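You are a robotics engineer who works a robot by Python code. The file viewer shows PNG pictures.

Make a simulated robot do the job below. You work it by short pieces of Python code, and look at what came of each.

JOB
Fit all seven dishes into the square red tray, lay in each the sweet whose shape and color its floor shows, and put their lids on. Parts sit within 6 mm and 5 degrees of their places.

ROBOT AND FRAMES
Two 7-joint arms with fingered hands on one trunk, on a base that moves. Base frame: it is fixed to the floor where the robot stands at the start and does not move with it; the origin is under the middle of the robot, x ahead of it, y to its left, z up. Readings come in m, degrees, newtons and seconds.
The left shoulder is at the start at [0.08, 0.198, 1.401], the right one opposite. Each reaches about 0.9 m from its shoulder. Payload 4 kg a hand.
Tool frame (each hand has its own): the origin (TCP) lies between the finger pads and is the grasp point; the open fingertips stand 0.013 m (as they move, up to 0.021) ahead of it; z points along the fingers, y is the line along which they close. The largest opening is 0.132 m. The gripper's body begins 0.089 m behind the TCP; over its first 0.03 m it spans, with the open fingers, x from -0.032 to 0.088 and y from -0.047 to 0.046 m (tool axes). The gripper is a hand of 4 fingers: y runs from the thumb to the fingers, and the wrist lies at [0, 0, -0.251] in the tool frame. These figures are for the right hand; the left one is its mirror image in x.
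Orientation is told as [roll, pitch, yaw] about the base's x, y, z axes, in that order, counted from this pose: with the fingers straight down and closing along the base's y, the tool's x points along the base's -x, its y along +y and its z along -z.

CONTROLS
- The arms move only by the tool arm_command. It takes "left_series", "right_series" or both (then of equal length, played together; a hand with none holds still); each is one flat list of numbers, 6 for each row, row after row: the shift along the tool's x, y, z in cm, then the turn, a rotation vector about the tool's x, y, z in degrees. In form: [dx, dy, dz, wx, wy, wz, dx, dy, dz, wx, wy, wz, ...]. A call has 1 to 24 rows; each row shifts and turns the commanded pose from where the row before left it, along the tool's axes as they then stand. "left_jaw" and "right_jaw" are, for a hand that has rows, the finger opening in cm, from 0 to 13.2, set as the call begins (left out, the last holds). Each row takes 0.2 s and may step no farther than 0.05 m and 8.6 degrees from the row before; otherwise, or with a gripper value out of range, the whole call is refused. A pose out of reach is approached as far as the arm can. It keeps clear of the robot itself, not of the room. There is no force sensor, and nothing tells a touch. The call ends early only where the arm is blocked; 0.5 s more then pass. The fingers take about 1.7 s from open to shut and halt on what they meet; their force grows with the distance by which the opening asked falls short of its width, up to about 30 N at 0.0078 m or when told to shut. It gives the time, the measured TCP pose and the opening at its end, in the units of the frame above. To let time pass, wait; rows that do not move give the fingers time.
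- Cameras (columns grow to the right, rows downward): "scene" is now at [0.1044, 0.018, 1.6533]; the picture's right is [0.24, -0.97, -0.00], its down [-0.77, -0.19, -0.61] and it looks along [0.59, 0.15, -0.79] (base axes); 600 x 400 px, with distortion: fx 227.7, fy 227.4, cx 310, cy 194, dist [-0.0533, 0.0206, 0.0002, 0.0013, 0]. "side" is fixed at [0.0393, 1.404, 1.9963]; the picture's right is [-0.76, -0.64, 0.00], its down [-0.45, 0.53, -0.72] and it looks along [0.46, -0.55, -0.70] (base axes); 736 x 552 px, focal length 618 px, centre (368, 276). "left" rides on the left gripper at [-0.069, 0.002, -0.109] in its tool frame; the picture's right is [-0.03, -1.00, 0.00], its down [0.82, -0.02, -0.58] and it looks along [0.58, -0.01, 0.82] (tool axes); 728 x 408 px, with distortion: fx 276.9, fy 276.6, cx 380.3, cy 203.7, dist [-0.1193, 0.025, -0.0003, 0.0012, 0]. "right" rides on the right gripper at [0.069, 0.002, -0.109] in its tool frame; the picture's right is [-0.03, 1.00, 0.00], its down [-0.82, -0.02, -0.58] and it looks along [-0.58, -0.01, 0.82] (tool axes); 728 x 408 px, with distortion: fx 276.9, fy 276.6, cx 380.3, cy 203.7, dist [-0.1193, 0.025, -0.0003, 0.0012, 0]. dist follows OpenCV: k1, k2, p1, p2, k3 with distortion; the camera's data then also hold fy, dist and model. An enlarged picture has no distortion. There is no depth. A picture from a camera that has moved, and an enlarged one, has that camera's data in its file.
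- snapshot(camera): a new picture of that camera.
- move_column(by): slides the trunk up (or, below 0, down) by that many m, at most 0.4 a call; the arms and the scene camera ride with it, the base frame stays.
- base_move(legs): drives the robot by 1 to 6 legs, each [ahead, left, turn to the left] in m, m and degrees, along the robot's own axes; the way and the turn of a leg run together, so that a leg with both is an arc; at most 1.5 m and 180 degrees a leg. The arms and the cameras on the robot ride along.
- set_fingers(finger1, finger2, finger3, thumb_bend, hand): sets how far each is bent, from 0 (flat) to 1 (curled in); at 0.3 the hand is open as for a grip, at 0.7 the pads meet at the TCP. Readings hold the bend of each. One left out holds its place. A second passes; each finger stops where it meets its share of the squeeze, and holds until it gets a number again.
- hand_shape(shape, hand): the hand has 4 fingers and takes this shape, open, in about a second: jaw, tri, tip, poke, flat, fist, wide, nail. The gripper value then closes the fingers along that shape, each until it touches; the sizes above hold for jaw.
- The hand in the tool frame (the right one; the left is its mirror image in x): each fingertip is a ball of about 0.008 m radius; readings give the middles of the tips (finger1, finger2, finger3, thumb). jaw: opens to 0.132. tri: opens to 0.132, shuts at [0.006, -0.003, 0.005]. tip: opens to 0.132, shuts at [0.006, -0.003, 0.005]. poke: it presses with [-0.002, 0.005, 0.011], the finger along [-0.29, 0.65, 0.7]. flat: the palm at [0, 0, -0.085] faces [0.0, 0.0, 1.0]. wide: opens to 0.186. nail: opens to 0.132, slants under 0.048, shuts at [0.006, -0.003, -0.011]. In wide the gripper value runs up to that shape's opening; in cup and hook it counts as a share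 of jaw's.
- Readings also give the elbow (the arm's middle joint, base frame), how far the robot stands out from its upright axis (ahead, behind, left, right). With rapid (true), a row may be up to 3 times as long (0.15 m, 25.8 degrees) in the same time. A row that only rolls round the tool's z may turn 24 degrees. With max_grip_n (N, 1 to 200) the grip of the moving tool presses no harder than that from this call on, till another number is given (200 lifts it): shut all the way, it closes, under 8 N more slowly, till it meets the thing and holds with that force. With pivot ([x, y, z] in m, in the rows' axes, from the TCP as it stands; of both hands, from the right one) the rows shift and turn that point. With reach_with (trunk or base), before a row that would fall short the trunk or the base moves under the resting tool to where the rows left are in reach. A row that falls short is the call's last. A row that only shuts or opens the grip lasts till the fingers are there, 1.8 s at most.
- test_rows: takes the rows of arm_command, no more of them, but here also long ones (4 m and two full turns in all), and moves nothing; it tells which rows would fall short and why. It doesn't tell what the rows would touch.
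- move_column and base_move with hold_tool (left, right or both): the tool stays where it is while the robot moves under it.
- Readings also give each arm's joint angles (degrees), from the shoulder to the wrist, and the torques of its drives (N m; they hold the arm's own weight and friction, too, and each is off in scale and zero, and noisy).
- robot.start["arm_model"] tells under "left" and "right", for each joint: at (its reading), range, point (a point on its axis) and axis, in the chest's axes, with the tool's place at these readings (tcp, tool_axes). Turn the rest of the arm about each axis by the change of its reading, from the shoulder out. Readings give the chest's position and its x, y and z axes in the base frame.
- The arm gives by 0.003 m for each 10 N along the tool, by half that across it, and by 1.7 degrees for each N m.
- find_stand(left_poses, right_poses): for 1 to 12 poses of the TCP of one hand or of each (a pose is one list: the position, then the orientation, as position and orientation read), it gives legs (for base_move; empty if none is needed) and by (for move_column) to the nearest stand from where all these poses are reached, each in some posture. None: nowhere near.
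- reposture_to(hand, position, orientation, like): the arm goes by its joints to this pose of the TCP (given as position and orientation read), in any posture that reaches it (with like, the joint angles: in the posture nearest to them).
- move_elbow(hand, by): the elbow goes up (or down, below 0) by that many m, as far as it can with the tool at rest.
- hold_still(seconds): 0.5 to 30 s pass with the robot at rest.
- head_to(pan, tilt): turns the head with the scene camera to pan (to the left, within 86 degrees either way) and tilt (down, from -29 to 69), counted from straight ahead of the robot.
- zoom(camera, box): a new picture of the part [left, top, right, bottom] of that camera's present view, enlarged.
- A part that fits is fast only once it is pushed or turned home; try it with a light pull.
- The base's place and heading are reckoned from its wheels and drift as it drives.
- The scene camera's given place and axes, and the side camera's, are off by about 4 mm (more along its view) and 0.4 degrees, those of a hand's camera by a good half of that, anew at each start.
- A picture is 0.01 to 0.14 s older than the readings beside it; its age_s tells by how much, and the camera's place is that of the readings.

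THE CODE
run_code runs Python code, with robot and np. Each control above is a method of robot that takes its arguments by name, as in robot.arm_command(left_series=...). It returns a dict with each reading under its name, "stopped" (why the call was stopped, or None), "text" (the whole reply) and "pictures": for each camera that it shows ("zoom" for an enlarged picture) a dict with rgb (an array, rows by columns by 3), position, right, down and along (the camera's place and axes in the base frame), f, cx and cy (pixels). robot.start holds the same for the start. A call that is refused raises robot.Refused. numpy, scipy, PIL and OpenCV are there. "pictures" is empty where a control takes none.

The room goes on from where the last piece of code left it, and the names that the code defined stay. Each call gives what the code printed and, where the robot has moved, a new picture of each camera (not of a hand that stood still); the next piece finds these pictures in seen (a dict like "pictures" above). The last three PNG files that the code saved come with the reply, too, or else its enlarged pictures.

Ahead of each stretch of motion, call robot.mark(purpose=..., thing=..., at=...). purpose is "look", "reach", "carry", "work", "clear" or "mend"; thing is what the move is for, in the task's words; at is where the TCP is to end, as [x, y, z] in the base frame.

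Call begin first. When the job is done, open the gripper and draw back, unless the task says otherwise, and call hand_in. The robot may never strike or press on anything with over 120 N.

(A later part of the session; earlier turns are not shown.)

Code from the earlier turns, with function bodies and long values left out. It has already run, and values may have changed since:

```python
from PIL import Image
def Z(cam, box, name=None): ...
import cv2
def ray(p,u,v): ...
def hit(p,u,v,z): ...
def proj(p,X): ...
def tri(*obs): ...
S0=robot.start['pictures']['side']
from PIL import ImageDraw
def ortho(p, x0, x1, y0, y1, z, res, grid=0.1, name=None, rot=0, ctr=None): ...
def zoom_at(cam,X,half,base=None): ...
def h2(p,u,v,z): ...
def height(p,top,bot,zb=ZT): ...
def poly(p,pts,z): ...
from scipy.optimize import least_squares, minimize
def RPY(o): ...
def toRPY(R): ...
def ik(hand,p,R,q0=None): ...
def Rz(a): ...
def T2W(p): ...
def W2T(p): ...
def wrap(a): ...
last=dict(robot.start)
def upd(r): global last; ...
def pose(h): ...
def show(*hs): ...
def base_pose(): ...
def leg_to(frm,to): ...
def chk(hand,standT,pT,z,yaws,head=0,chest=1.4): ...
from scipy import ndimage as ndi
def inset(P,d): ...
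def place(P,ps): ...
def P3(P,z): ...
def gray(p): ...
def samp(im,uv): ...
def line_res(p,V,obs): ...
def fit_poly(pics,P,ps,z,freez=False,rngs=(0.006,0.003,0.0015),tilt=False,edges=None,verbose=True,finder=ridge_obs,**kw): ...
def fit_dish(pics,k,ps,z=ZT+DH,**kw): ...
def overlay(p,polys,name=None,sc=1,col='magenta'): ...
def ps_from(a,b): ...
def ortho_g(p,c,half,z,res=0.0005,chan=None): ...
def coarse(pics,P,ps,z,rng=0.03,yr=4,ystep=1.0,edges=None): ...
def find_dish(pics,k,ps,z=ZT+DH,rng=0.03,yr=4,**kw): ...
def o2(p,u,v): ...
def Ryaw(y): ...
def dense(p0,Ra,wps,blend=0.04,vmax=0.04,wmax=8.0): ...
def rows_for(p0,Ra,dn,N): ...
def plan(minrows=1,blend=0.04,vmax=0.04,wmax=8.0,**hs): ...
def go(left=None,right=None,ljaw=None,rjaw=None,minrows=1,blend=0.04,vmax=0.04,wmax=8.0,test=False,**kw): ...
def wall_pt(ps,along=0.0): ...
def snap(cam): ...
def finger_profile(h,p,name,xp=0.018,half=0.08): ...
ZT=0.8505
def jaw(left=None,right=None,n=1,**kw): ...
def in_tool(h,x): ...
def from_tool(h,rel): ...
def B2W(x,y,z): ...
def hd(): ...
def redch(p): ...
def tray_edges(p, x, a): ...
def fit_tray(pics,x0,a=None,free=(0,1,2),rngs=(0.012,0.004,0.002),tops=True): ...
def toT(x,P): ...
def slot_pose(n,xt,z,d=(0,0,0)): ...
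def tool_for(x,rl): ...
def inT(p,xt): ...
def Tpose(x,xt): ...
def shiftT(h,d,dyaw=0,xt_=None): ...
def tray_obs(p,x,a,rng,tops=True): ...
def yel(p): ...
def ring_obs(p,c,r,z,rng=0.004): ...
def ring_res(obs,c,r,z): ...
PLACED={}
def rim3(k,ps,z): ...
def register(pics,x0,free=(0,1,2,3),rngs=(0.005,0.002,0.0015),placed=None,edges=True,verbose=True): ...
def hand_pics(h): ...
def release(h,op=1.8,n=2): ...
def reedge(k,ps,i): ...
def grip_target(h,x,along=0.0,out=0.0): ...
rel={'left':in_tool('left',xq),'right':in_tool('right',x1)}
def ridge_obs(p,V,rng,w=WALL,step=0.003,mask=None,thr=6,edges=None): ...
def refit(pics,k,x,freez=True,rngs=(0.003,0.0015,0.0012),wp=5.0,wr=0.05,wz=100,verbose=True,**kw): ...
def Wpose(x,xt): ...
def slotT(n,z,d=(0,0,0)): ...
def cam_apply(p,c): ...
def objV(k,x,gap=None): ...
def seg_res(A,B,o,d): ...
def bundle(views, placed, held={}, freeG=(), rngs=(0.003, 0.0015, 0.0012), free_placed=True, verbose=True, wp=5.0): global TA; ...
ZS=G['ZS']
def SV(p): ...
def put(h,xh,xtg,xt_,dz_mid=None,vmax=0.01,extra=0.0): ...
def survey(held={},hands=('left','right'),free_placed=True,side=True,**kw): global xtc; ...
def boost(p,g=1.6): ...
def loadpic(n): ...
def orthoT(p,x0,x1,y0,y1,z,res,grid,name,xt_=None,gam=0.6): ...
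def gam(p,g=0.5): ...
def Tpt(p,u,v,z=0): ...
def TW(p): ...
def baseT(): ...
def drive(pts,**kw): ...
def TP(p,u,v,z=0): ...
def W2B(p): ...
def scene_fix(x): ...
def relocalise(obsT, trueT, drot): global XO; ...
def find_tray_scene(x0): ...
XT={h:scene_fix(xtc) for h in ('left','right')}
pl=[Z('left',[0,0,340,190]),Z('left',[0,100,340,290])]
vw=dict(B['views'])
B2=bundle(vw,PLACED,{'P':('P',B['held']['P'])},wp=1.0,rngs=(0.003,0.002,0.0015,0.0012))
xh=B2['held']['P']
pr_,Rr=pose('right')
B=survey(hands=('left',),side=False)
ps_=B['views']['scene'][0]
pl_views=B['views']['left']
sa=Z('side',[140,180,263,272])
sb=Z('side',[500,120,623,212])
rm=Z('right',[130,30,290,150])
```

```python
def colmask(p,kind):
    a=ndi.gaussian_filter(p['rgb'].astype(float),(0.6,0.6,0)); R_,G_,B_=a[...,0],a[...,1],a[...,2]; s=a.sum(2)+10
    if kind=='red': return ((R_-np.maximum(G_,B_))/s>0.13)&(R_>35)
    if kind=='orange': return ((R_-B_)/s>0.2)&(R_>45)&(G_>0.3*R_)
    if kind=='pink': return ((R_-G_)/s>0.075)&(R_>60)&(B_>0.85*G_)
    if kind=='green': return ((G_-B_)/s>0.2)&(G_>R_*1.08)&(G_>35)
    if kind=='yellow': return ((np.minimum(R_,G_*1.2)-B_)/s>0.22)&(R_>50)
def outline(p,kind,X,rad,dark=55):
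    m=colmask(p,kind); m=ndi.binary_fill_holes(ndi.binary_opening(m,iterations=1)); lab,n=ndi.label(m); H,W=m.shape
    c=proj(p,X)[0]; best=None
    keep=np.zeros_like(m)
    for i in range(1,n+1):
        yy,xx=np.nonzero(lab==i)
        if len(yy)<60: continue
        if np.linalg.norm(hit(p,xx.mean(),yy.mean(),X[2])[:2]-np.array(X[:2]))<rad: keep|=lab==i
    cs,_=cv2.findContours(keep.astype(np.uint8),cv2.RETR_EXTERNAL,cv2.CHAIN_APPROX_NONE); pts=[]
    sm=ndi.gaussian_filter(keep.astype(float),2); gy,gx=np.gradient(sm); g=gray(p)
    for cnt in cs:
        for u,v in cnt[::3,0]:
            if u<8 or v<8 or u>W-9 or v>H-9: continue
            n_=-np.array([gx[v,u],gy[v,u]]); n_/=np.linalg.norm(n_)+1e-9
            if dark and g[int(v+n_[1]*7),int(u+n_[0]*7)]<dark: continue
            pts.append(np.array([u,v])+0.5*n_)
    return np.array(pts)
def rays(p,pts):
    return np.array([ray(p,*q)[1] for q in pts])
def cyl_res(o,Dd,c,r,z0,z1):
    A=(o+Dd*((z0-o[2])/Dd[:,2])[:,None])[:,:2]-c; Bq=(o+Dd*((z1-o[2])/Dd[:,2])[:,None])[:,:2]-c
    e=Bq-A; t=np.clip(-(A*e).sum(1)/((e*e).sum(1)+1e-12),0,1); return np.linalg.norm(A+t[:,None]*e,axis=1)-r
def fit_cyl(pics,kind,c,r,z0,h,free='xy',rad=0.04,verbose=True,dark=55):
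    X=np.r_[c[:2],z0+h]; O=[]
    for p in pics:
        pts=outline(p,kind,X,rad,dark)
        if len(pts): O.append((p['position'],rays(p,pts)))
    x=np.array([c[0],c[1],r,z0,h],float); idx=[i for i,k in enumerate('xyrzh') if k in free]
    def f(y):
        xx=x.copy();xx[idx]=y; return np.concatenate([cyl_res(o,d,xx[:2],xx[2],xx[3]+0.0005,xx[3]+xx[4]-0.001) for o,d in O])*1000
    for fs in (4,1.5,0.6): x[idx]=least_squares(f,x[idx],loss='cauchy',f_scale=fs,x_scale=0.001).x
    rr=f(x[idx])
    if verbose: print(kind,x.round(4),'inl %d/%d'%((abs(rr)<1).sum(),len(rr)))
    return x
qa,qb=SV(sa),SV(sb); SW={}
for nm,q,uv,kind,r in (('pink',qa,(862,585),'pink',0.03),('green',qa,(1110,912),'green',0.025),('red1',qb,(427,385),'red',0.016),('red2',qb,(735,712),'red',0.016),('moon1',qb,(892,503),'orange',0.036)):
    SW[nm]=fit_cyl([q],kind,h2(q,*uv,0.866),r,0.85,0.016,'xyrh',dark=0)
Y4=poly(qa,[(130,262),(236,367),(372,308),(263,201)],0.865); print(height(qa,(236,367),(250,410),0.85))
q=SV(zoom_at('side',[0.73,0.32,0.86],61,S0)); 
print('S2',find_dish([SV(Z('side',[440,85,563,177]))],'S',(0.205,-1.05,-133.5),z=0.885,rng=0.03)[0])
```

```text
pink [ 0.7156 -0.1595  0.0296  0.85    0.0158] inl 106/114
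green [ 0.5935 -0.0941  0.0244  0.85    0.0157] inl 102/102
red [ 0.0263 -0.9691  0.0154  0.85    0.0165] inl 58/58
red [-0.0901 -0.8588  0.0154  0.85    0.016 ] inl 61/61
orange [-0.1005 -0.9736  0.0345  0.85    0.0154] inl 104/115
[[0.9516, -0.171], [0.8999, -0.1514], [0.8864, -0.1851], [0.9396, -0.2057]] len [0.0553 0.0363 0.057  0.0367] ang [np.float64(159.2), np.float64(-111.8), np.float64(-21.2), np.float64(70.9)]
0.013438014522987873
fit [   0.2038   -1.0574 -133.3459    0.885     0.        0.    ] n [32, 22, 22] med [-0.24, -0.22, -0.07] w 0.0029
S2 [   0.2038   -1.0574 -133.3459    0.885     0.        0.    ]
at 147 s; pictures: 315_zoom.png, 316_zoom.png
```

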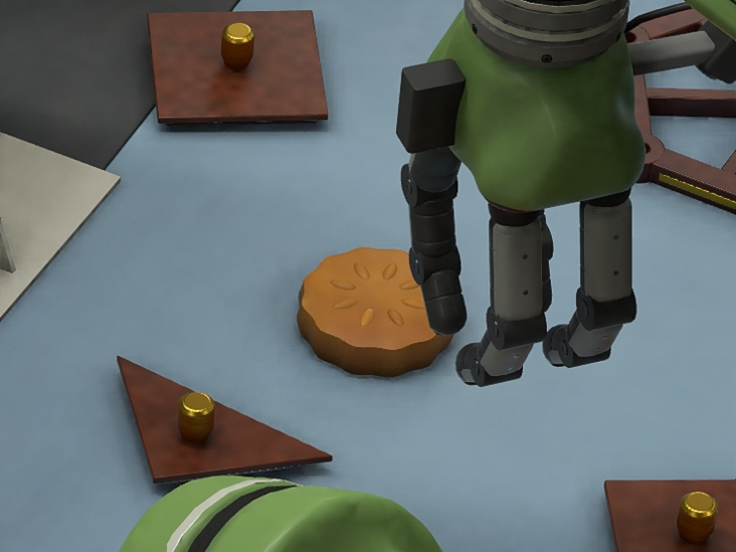

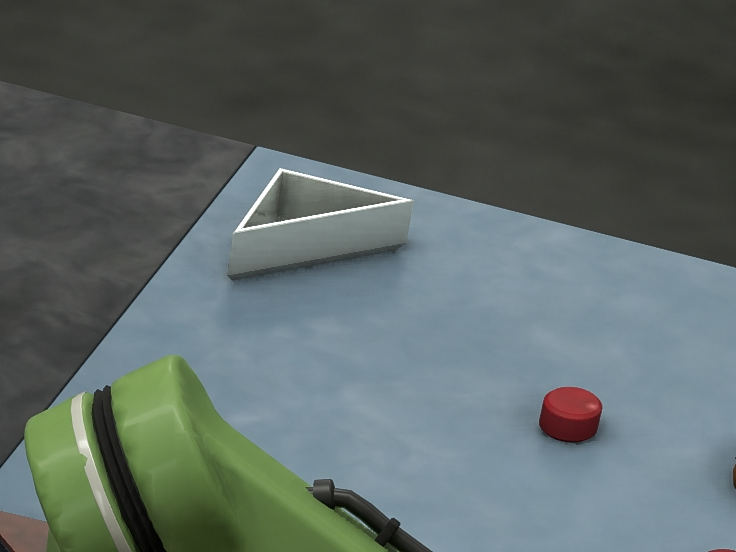

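```python
def tip_fit(h,name=None):
    p=Z(h,[300,110,470,245]); P0,R=pose(h); g=gray(p); out=[]
    tips=np.array(last[h+'_fingertips']); I=Image.fromarray((255*(p['rgb']/255.)**0.7).astype(np.uint8)).resize((1456,816),Image.LANCZOS); d=ImageDraw.Draw(I)
    for t in tips:
        X=P0+R@t; c=proj(p,X)[0]; dist=np.linalg.norm(X-p['position']); rp=p['f']*0.008/dist
        for u,v in [c]: d.ellipse([2*(u-rp),2*(v-rp),2*(u+rp),2*(v+rp)],outline='yellow')
    if name: I.save(name)
    return p
tr=tip_fit('right','a.png'); tl=tip_fit('left','b.png'); print(last['right_fingertips'],last['left_fingertips'],last['right_bend'],last['left_bend'])
```

```text
[[0.0174, 0.0146, 0.0048], [-0.0174, 0.0148, 0.0049], [-0.0177, -0.0151, 0.0046], [0.0183, -0.0147, 0.0062]] [[-0.0179, 0.0155, 0.0051], [0.0178, 0.0161, 0.0046], [0.0193, -0.0154, 0.0048], [-0.0193, -0.0163, 0.0047]] [0.66, 0.66, 0.66, 0.66] [0.65, 0.65, 0.65, 0.65]
at 147 s; pictures: a.png, b.png
```

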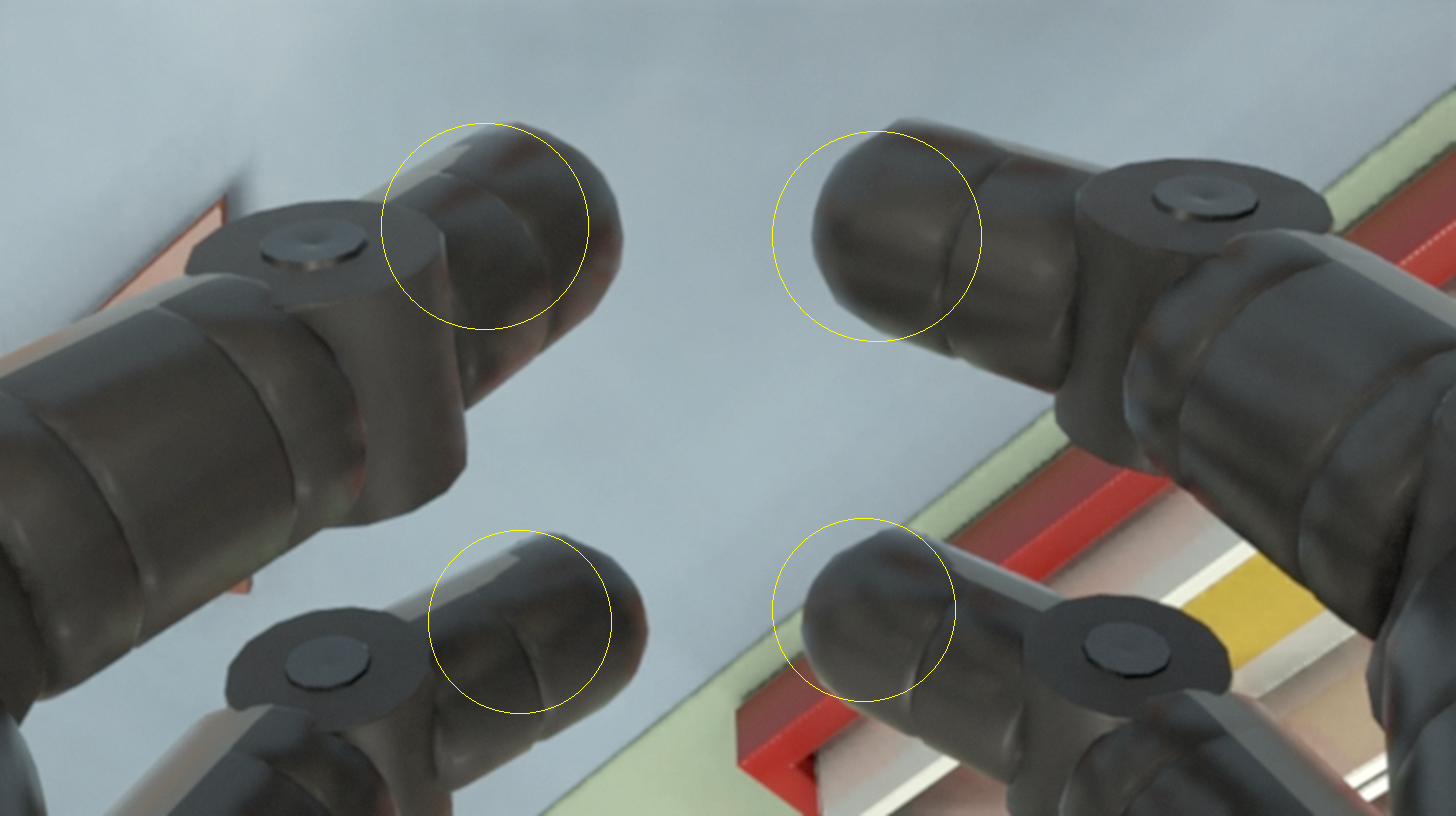

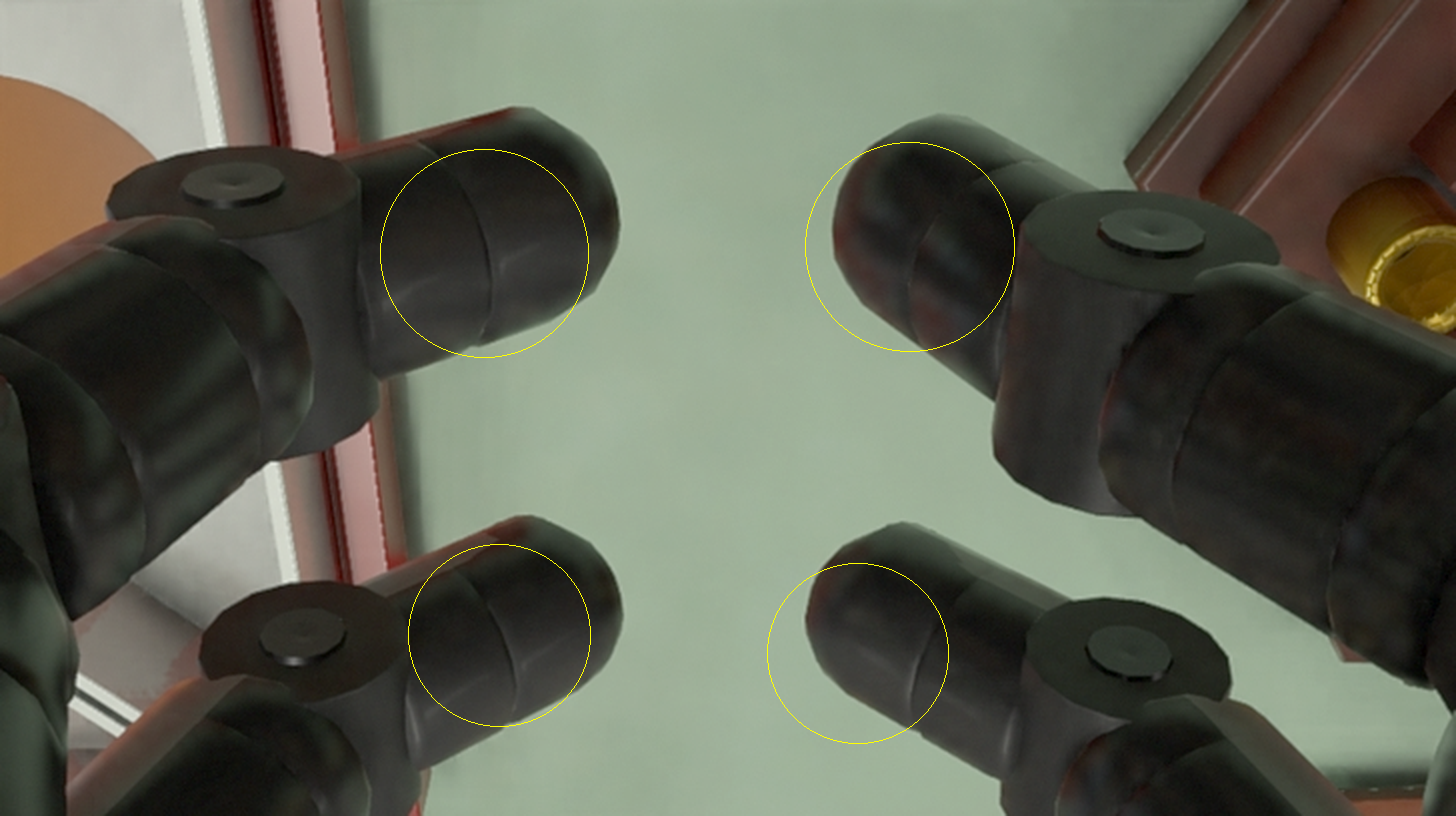

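```python
COFF={'right':np.array([0.0004,0.0027,-0.001]),'left':np.array([-0.0019,-0.0023,0.001])}
def hc(h,p):
    q=dict(p); q['position']=p['position']-pose(h)[1]@COFF[h]; return q
def hsnap(h): return hc(h,snap(h))
def hzoom(h,X,half=90):
    snap(h); return hc(h,zoom_at(h,X,half))
XO=np.r_[XT['left'][:3],ZT]; print(baseT())
robot.mark(purpose='reach',thing='small triangle dish and a red sweet',at=[*TW((0.204,-1.057,0))[:2],0.883])
r=drive([(-0.375,-0.835,0)])
snap('scene'); cz=zoom_at('scene',np.r_[TW((-0.03,-0.92,0))[:2],0.86],55)
for nm,kind in (('red1','red'),('red2','red'),('moon1','orange')):
    x=fit_cyl([cz],kind,TW((*SW[nm][:2],0))[:2],SW[nm][2],0.85,0.016,dark=0); print(nm,toT(XO,scene_fix(x)),W2B(scene_fix(x)))
    if nm=='red2': xr2=scene_fix(x)
x2,V=find_dish([hsnap('right')],'S',TW((0.2038,-1.0574,-133.3)),z=0.883,rng=0.03); print(toT(XO,x2),W2B(x2))
```

```text
[-0.3896 -0.0269 -0.7723]
legs [[0.02, -0.808, 0.772]]
at T [-0.378 -0.822 -0.05 ] t 151.9 [0.483, 0.275, 0.28, 0.281]
red [ 0.7162 -0.2831  0.0154  0.85    0.016 ] inl 49/50
red1 [ 0.0263 -0.9767] [ 0.4043 -0.1545]
red [ 0.5734 -0.2052  0.0154  0.85    0.016 ] inl 53/53
red2 [-0.0914 -0.8645] [ 0.2865 -0.0424]
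orange [ 0.593  -0.3196  0.0345  0.85    0.016 ] inl 79/92
moon1 [-0.1021 -0.9801] [ 0.2758 -0.158 ]
fit [   0.9097   -0.3175 -117.915     0.883     0.        0.    ] n [7, 22, 4] med [-0.01, -0.01, -0.07] w 0.0035
[ 0.2077 -1.0681] [ 0.5858 -0.2457]
at 152 s; pictures: scene, right, left, side, 321_zoom.png
```

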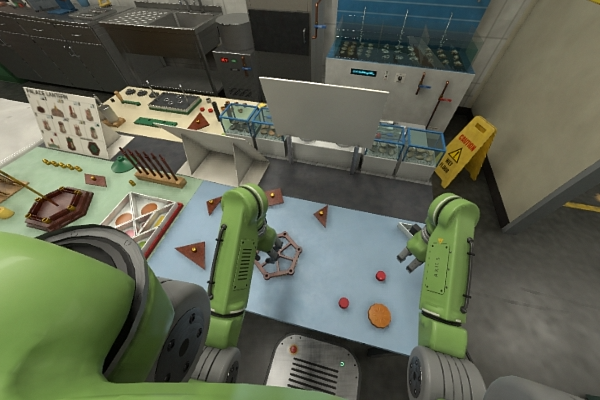

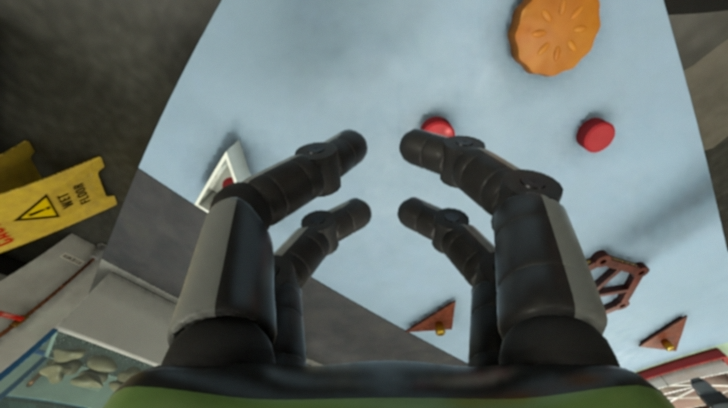

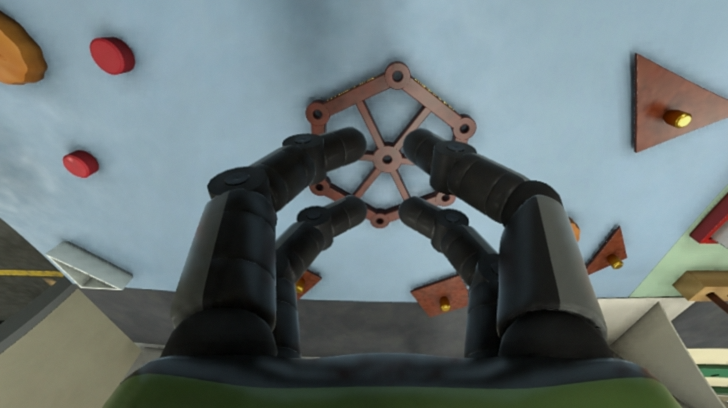

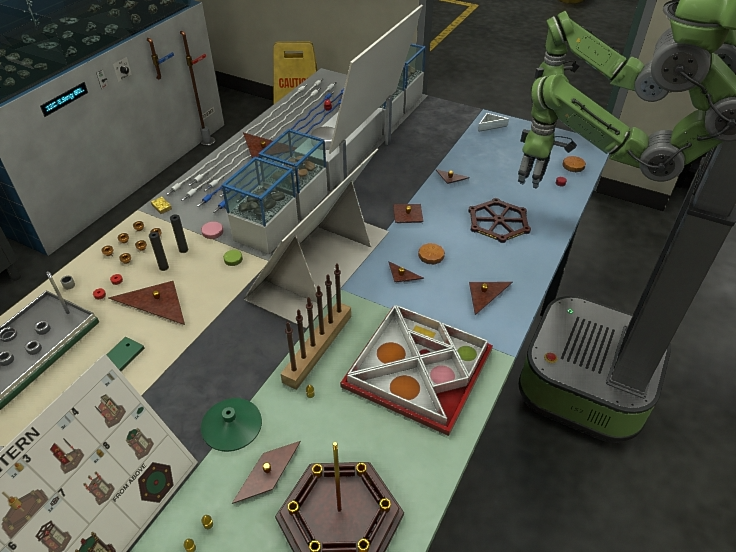

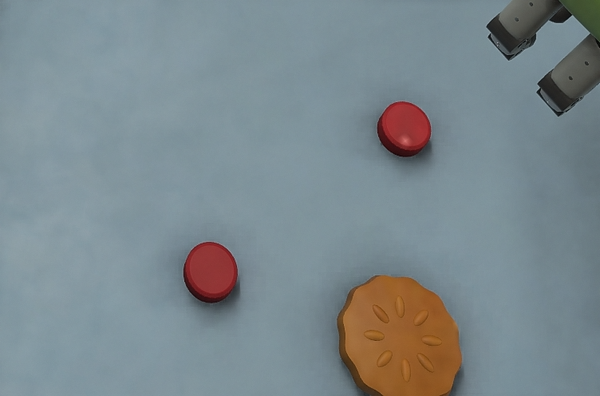

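```python
PX={'right':0.018,'left':-0.018}
def pinch_pose(h,c,zball,R,px=None):
    return np.r_[c[:2],zball]-R@np.array([PX[h] if px is None else px,0,0.005]),R
gr=wall_pt(x2); ar=x2[2]+180
WR=[(np.r_[gr,0.925],Ryaw(ar))]; WL=[pinch_pose('left',xr2,0.895,Ryaw(hd()+90))]
t=go(left=WL+[pinch_pose('left',xr2,0.86,Ryaw(hd()+90))],right=WR+[(np.r_[gr,0.88],Ryaw(ar))],test=True)
if 'every row' in t['text']:
    r=go(left=WL,right=WR,ljaw=4.6,rjaw=1.5)
    pr=[hsnap('right'),hzoom('right',np.r_[gr,0.883],190)]
    x2,V=find_dish(pr,'S',x2[:3],z=0.883,rng=0.01,yr=2); fit_dish(pr,'S',x2[:3],0.883,freez=True,rngs=(0.002,0.0012))
    pl=hzoom('left',np.r_[xr2[:2],0.86],110); xr2=fit_cyl([pl],'red',xr2,0.0155,0.85,0.016); fit_cyl([pl],'red',xr2,0.0155,0.85,0.016,'xyr')
    print(last['left_fingertips'],last['left_bend'])
```

```text
15 rows; every row is in reach
left fingertips at the last pose, as now bent (base frame): [[0.554, -0.203, 0.86], [0.563, -0.238, 0.86], [0.594, -0.23, 0.86], [0.584, -0.194, 0.86]]
right fingertips at the last pose, as now bent (base frame): [[0.89, -0.329, 0.874], [0.907, -0.297, 0.874], [0.933, -0.312, 0.874], [0.916, -0.343, 0.873]]
left 14 rows; at [ 0.5731 -0.2159  0.9009] [0.1, 0.1, 105.0] err mm [ 0.5 -0.1  0.9] deg [-0.12  0.07  0.02] gap 0.0464 q [-51, -27, 50, 80, 133, 131, 4]
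right 14 rows; at [ 0.9124 -0.3203  0.9233] [0.0, -0.2, 61.9] err mm [ 0.8 -1.8 -1.7] deg [ 0.18 -0.09 -0.19] gap 0.0151 q [5, 16, 38, 45, 139, 121, -4]
fit [   0.9106   -0.3175 -118.4216    0.883     0.        0.    ] n [64, 36, 14] med [-0.02, -0.28, -0.26] w 0.0032
fit [   0.911    -0.317  -118.4535    0.8817    0.        0.    ] n [64, 42, 13] med [0.02, -0.01, 0.04] w 0.0032
red [ 0.5692 -0.1987  0.0155  0.85    0.016 ] inl 174/174
red [ 0.5691 -0.1987  0.0159  0.85    0.016 ] inl 174/174
[[-0.0181, 0.0303, 0.0052], [0.0178, 0.0308, 0.0052], [0.0176, -0.0311, 0.0053], [-0.0192, -0.0308, 0.0051]] [0.56, 0.56, 0.56, 0.56]
at 156 s; pictures: scene, right, left, side, 328_zoom.png, 330_zoom.png
```

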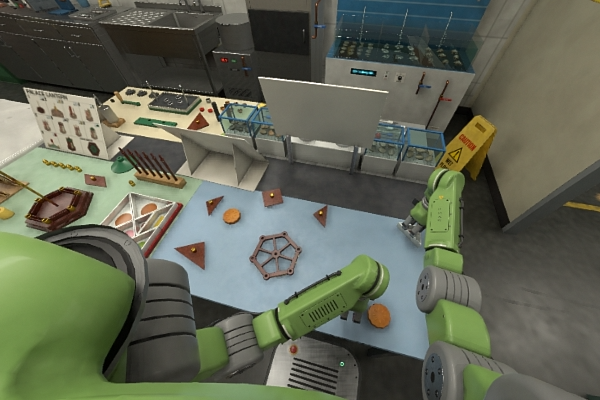

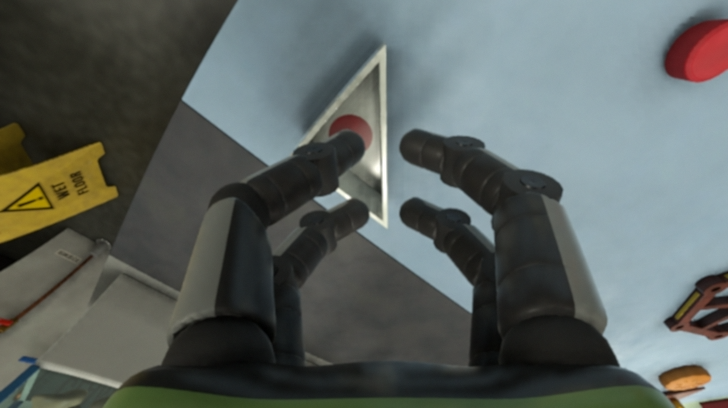

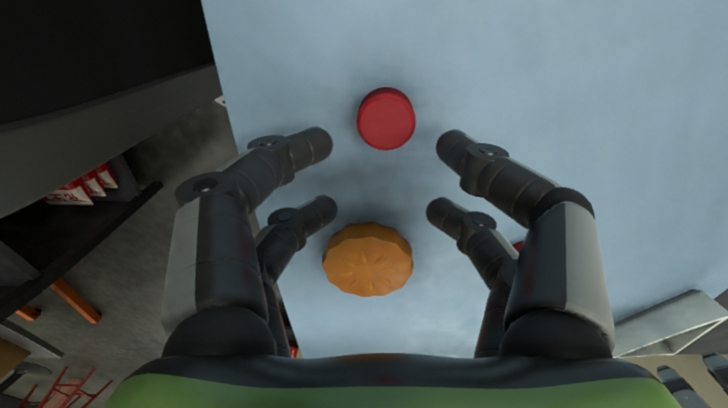

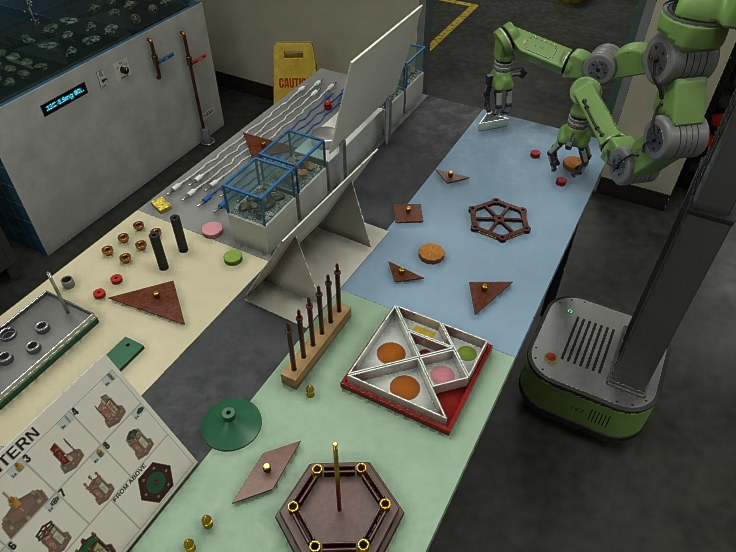

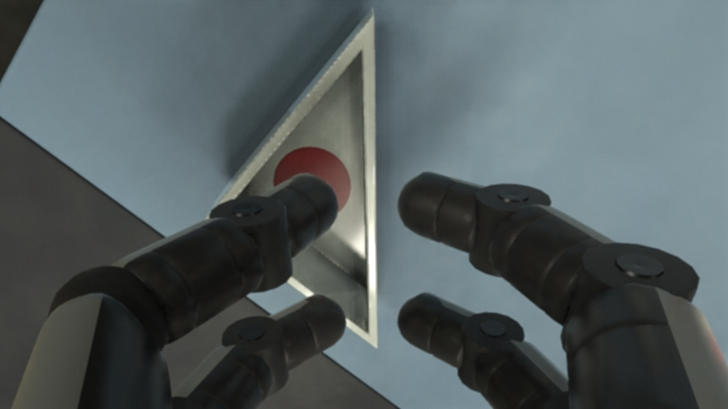

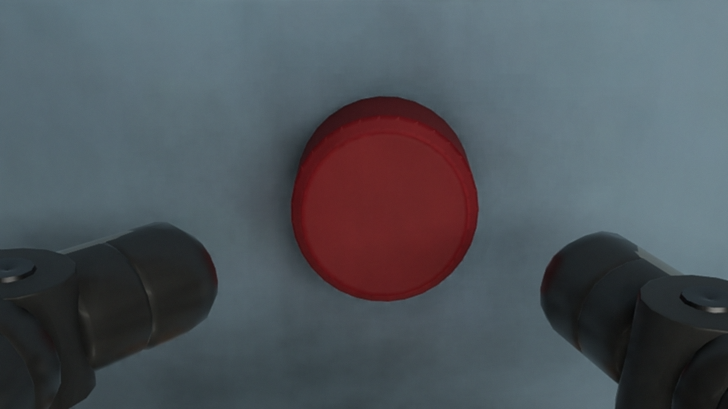

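```python
YOFF={'right':0,'left':0}; ZTB=0.849
x2=np.array([0.9109,-0.3171,-118.45,0.882,0,0]); gr,ar=grip_target('right',x2,out=0.001)
Rl=Ryaw(hd()+90)
r=go(left=[pinch_pose('left',xr2,0.88,Rl),pinch_pose('left',xr2,0.8603,Rl)],right=[(np.r_[gr,0.90],Ryaw(ar)),(np.r_[gr,0.8825],Ryaw(ar))],vmax=0.016)
assert not r.get('stopped')
def rel_pt(h,X): p,R=pose(h); return R.T@(np.array(X)-p)
xs=fit_cyl([hzoom('left',np.r_[xr2[:2],0.86],110)],'red',xr2,0.0159,ZTB,0.016); print(rel_pt('left',np.r_[xs[:2],ZTB+0.016]))
jaw(2.7,0)
x2,V=fit_dish([boost(hsnap('right'),1.3)],'S',x2[:3],0.882,rngs=(0.003,0.0015)); rel['right']=in_tool('right',x2); print(rel['right'][0])
pl=hzoom('left',np.r_[xr2[:2],0.86],110); xs=fit_cyl([pl],'red',xr2,0.0159,ZTB,0.016); sw_rel={'left':rel_pt('left',np.r_[xs[:2],ZTB+0.016])}; print(sw_rel)
```

```text
left 4 rows; at [ 0.5742 -0.2161  0.8659] [0.1, 0.1, 105.0] err mm [ 0.3 -0.   0.6] deg [-0.12  0.07  0.03] gap 0.0464 q [-51, -24, 44, 79, 137, 123, 8]
right 4 rows; at [ 0.911  -0.3175  0.8835] [0.2, 0.2, 61.7] err mm [-1.   0.2  1. ] deg [-0.08  0.27  0.15] gap 0.0151 q [5, 18, 31, 43, 143, 112, 1]
red [ 0.5688 -0.1985  0.0159  0.849   0.016 ] inl 176/184
[-0.0184  0.0006  0.0009]
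left gap 0.0242 bend [0.62, 0.7, 0.7, 0.62] tips [[-18.4, 21.1, 5.6], [17.6, 10.7, 1.1], [18.1, -8.8, 1.9], [-19.1, -22.0, 4.8]] [0.5754, -0.2173, 0.8648] [0.1, 0.1, 105.0]
right gap 0.0007 bend [0.71, 0.71, 0.71, 0.71] tips [[17.5, 6.7, 3.7], [-17.1, 7.6, 4.1], [-17.7, -5.6, 4.5], [18.7, -4.7, 4.2]] [0.9119, -0.3178, 0.882] [0.2, 0.2, 61.7]
fit [   0.9089   -0.3166 -119.0291    0.882     0.        0.    ] n [32, 18, 0] med [0.01, -0.01, -0.05] w 0.0036
[0.0004 0.0032 0.    ]
red [ 0.5694 -0.2002  0.0159  0.849   0.016 ] inl 88/88
{'left': array([-0.0181,  0.0013, -0.0002])}
at 159 s; pictures: scene, right, left, side, 334_zoom.png, 338_zoom.png
```

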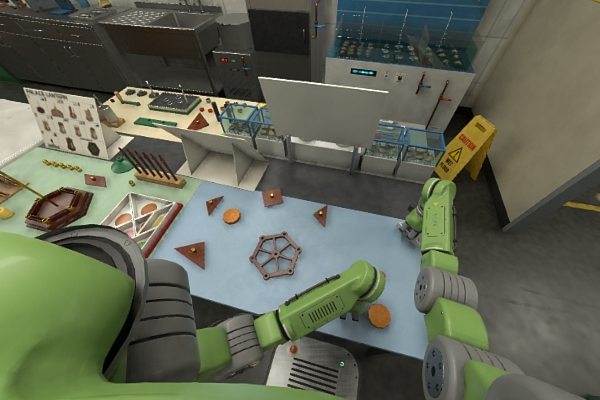

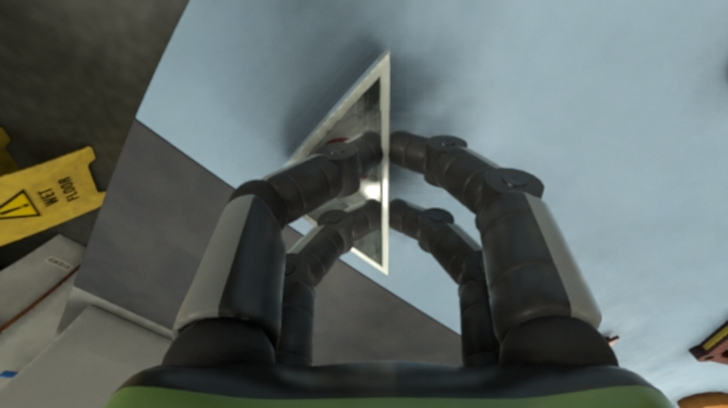

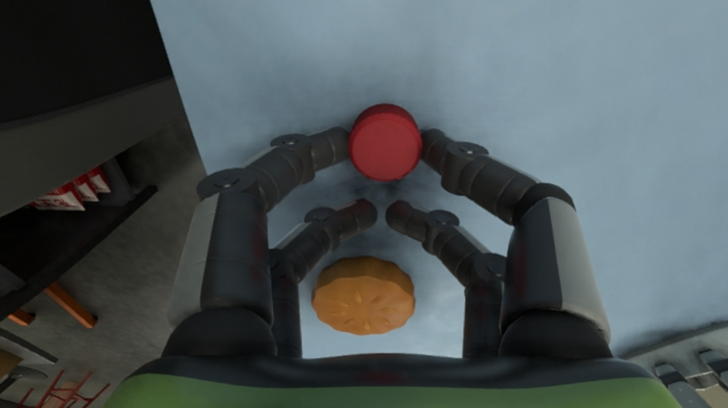

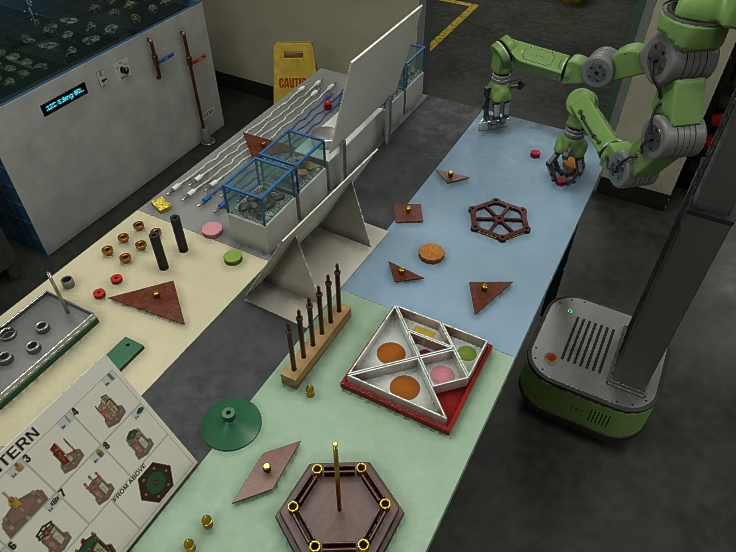

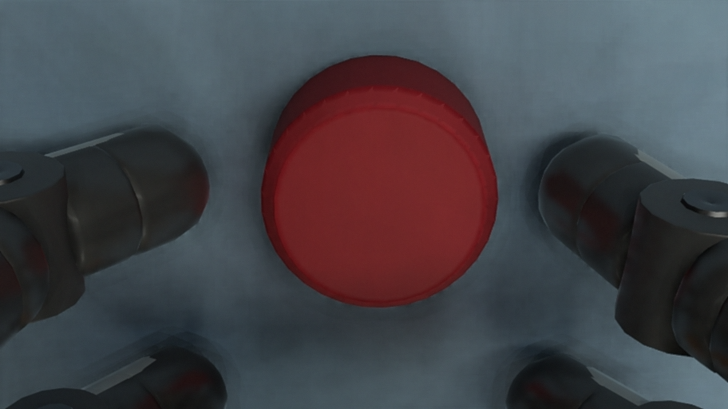

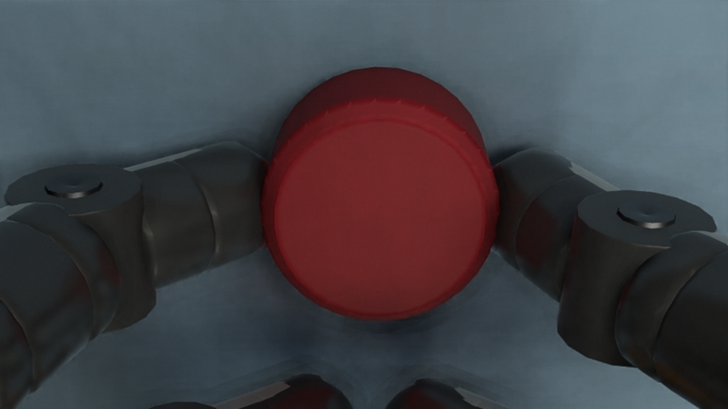

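```python
robot.mark(purpose='carry',thing='small triangle dish and a red sweet',at=[*TW((-0.12,0.06,0))[:2],0.889])
pl_,Rl=pose('left');pr_,Rr=pose('right')
WL=[(pl_+[0,0,0.05],Rl,0.02),(B2W(0.42,0.20,0.97),Rl)]
WR=[(pr_+[0,0,0.055],Rr,0.02),(B2W(0.34,-0.06,0.965),Ryaw(hd()+90))]
t=go(left=WL,right=WR,test=True,blend=0.025)
if 'every row' in t['text']:
    r=go(left=WL,right=WR,blend=0.025)
    x=from_tool('right',rel['right']); print(x.round(4)); refit([boost(hsnap('right'),1.3)],'S',x,freez=False)
    p,R=pose('left'); X=p+R@sw_rel['left']; pl=hzoom('left',X,110); xs=fit_cyl([pl],'red',X,0.0159,X[2]-0.016,0.016); print(X)
```

```text
13 rows; every row is in reach
left fingertips at the last pose, as now bent (base frame): [[0.61, 0.08, 0.967], [0.629, 0.048, 0.97], [0.649, 0.053, 0.97], [0.651, 0.092, 0.967]]
right fingertips at the last pose, as now bent (base frame): [[0.623, -0.223, 0.962], [0.613, -0.188, 0.962], [0.626, -0.185, 0.962], [0.635, -0.221, 0.962]]
left 13 rows; at [0.633  0.068  0.9699] [0.1, 0.1, 105.0] err mm [-2.7  0.5 -0.1] deg [0. 0. 0.] gap 0.0269 q [0, -34, 71, 71, 126, 140, -54]
right 13 rows; at [ 0.6247 -0.2032  0.9667] [0.1, 0.1, 104.9] err mm [-0.9  1.1  1.7] deg [-0.12  0.07 -0.08] gap 0.0007 q [-28, -40, 66, 85, 123, 143, -28]
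[  0.6217  -0.2044 -75.8287   0.9667   0.0987   0.1013]
refit [  0.6229  -0.204  -75.9414   0.9667   1.6647   0.1126] n [(30, 30), (4, 9), (8, 8)] rms 0.26
red [0.6088 0.0835 0.0159 0.9541 0.016 ] inl 62/281
[0.627  0.0851 0.9701]
at 162 s; pictures: scene, right, left, side, 344_zoom.png
```

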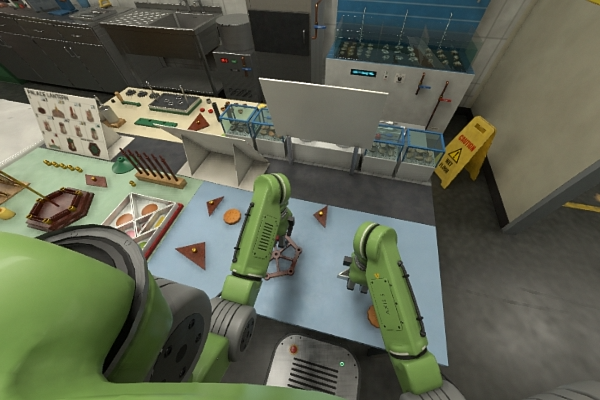

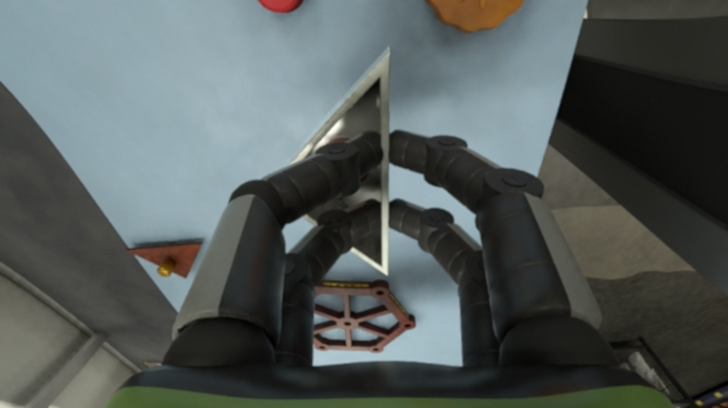

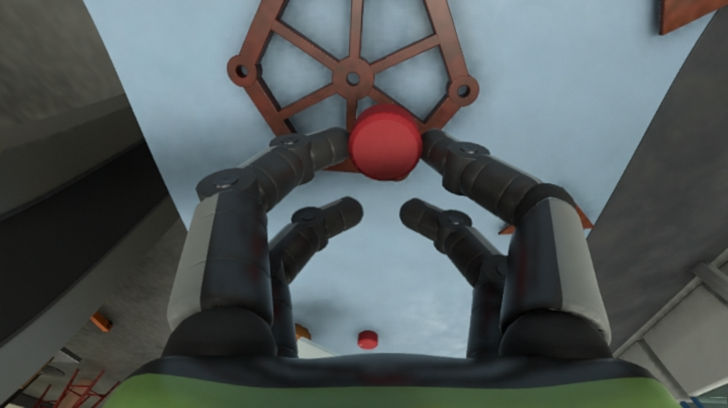

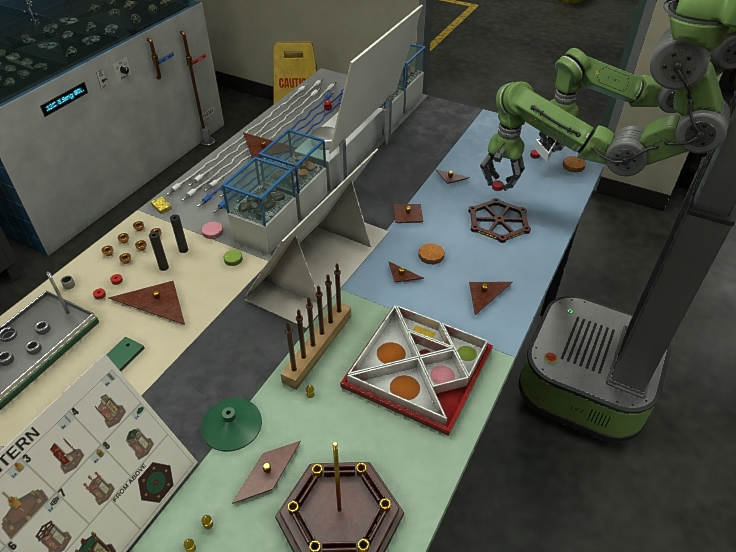

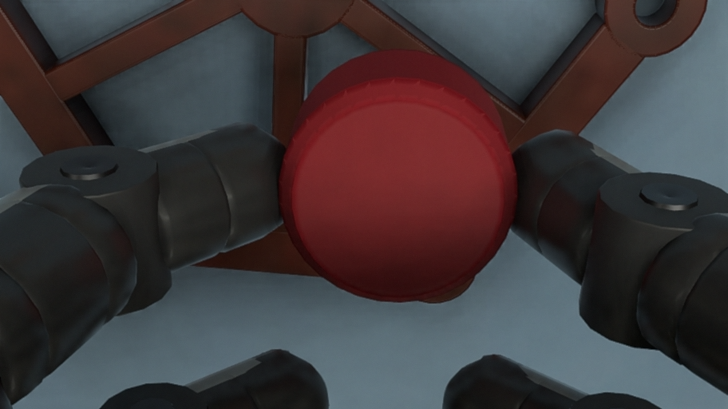

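```python
r=drive([(-0.40,0.0,0)])
xtc=find_tray_scene(XO)
XT={h:scene_fix(xtc) for h in ('left','right')}
for h in XT: XT[h]=register(hand_pics(h),XT[h],rngs=(0.008,0.004,0.002,0.0015))
XO=np.r_[(XT['left'][:3]+XT['right'][:3])/2,ZT]; print(baseT())
# the tray fits use the uncorrected cameras: express the hold in the same way
rel['right']=(rel['right'][0]+COFF['right'],rel['right'][1])
x=from_tool('right',rel['right']); xa,V=refit([boost(snap('right'),1.3)],'S',x,freez=False,wr=0.5); print(x.round(4))
W=[tool_for(Wpose(slotT('Sb',0.934),XT['right']),rel['right'])]
t=go(right=W,test=True,vmax=0.025)
if 'every row' in t['text']:
    robot.mark(purpose='carry',thing='small triangle dish',at=list(W[0][0]-[0,0,0.045]))
    r=go(right=W,vmax=0.025)
    B=survey({'Sb':('S','right')},hands=('right',),wp=1.0,side=True,rngs=(0.003,0.002,0.0015,0.0012))
    I=overlay(B['views']['scene'][0],list(B['V'].values()),'a.png',2,'blue'); I=overlay(boost(B['views']['right'][2]),list(B['V'].values()),'b.png',1,'blue')
```

```text
legs [[-0.023, 0.824, 0.05]]
at T [-0.4   -0.016  0.009] t 167.8 [0.482, 0.275, 0.296, 0.325]
reg [ 0.4325  0.6524 15.1756  0.8505] {'edge': (0, 0), 'ring': (0, 0), 'Lfar': (40, 58), 'M': (24, 40), 'Q': (18, 18), 'Si': (21, 23), 'Lleft': (8, 14), 'P': (1, 6)}
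reg [ 0.4273  0.6599 15.3976  0.8526] {'edge': (0, 0), 'ring': (0, 0), 'Lfar': (70, 71), 'M': (4, 8), 'Q': (17, 19), 'Si': (17, 32), 'Lleft': (29, 32), 'P': (34, 51)}
reg [ 0.4271  0.6578 15.383   0.8529] {'edge': (24, 24), 'ring': (0, 0), 'Lfar': (56, 66), 'M': (44, 60), 'Q': (4, 6), 'Si': (13, 15), 'Lleft': (9, 13), 'P': (18, 51)}
[-0.3947 -0.013  -0.3563]
refit [  0.3896   0.5716 -75.9946   0.9667   0.3437   0.006 ] n [(29, 29), (12, 12), (4, 5)] rms 0.18
[  0.3887   0.5702 -75.7287   0.9667   0.1      0.0013]
8 rows; every row is in reach
right fingertips at the last pose, as now bent (base frame): [[0.299, 0.665, 0.932], [0.289, 0.699, 0.932], [0.302, 0.703, 0.932], [0.311, 0.667, 0.932]]
right 8 rows; at [0.3008 0.6856 0.935 ] [0.1, 0.1, 106.0] err mm [-0.1 -0.7 -0.3] deg [ 0.12 -0.07 -0.11] gap 0.0011 q [-54, -25, 53, 82, 125, 142, -2]
  side [-2.09  6.28 -6.59 -0.34 -0.15 -0.04] edge 2/2, Lfar 5/11, M 16/19, Q 14/14, Lleft 67/67, P 34/34, Sb 22/24
  scene [  4.48  -0.81 -12.23   0.15  -0.08  -0.35] ring 0/1, Lfar 81/81, M 16/23, Q 0/3, Si 16/19, Lleft 4/6, P 42/49, Sb 1/2
  right [-0.62  1.83 -1.26 -0.26 -0.21 -0.27] edge 6/6, Lfar 35/37, M 8/8, Q 22/22, Si 5/8, Lleft 40/42, Sb 75/76
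  Lfar off mm/deg [-0.56 -0.98 -0.23]
  M off mm/deg [ 0.71 -0.44  0.25]
  Q off mm/deg [ 0.47  0.57 -0.19]
  Si off mm/deg [0.03 0.02 0.18]
  Lleft off mm/deg [ 0.48  0.17 -0.07]
  P off mm/deg [ 0.56 -1.07  0.21]
  HELD Sb [ -0.119    0.0628 -90.9264   0.9302  -0.9183   0.2391]
at 171 s; pictures: scene, right, left, side, a.png, b.png
```

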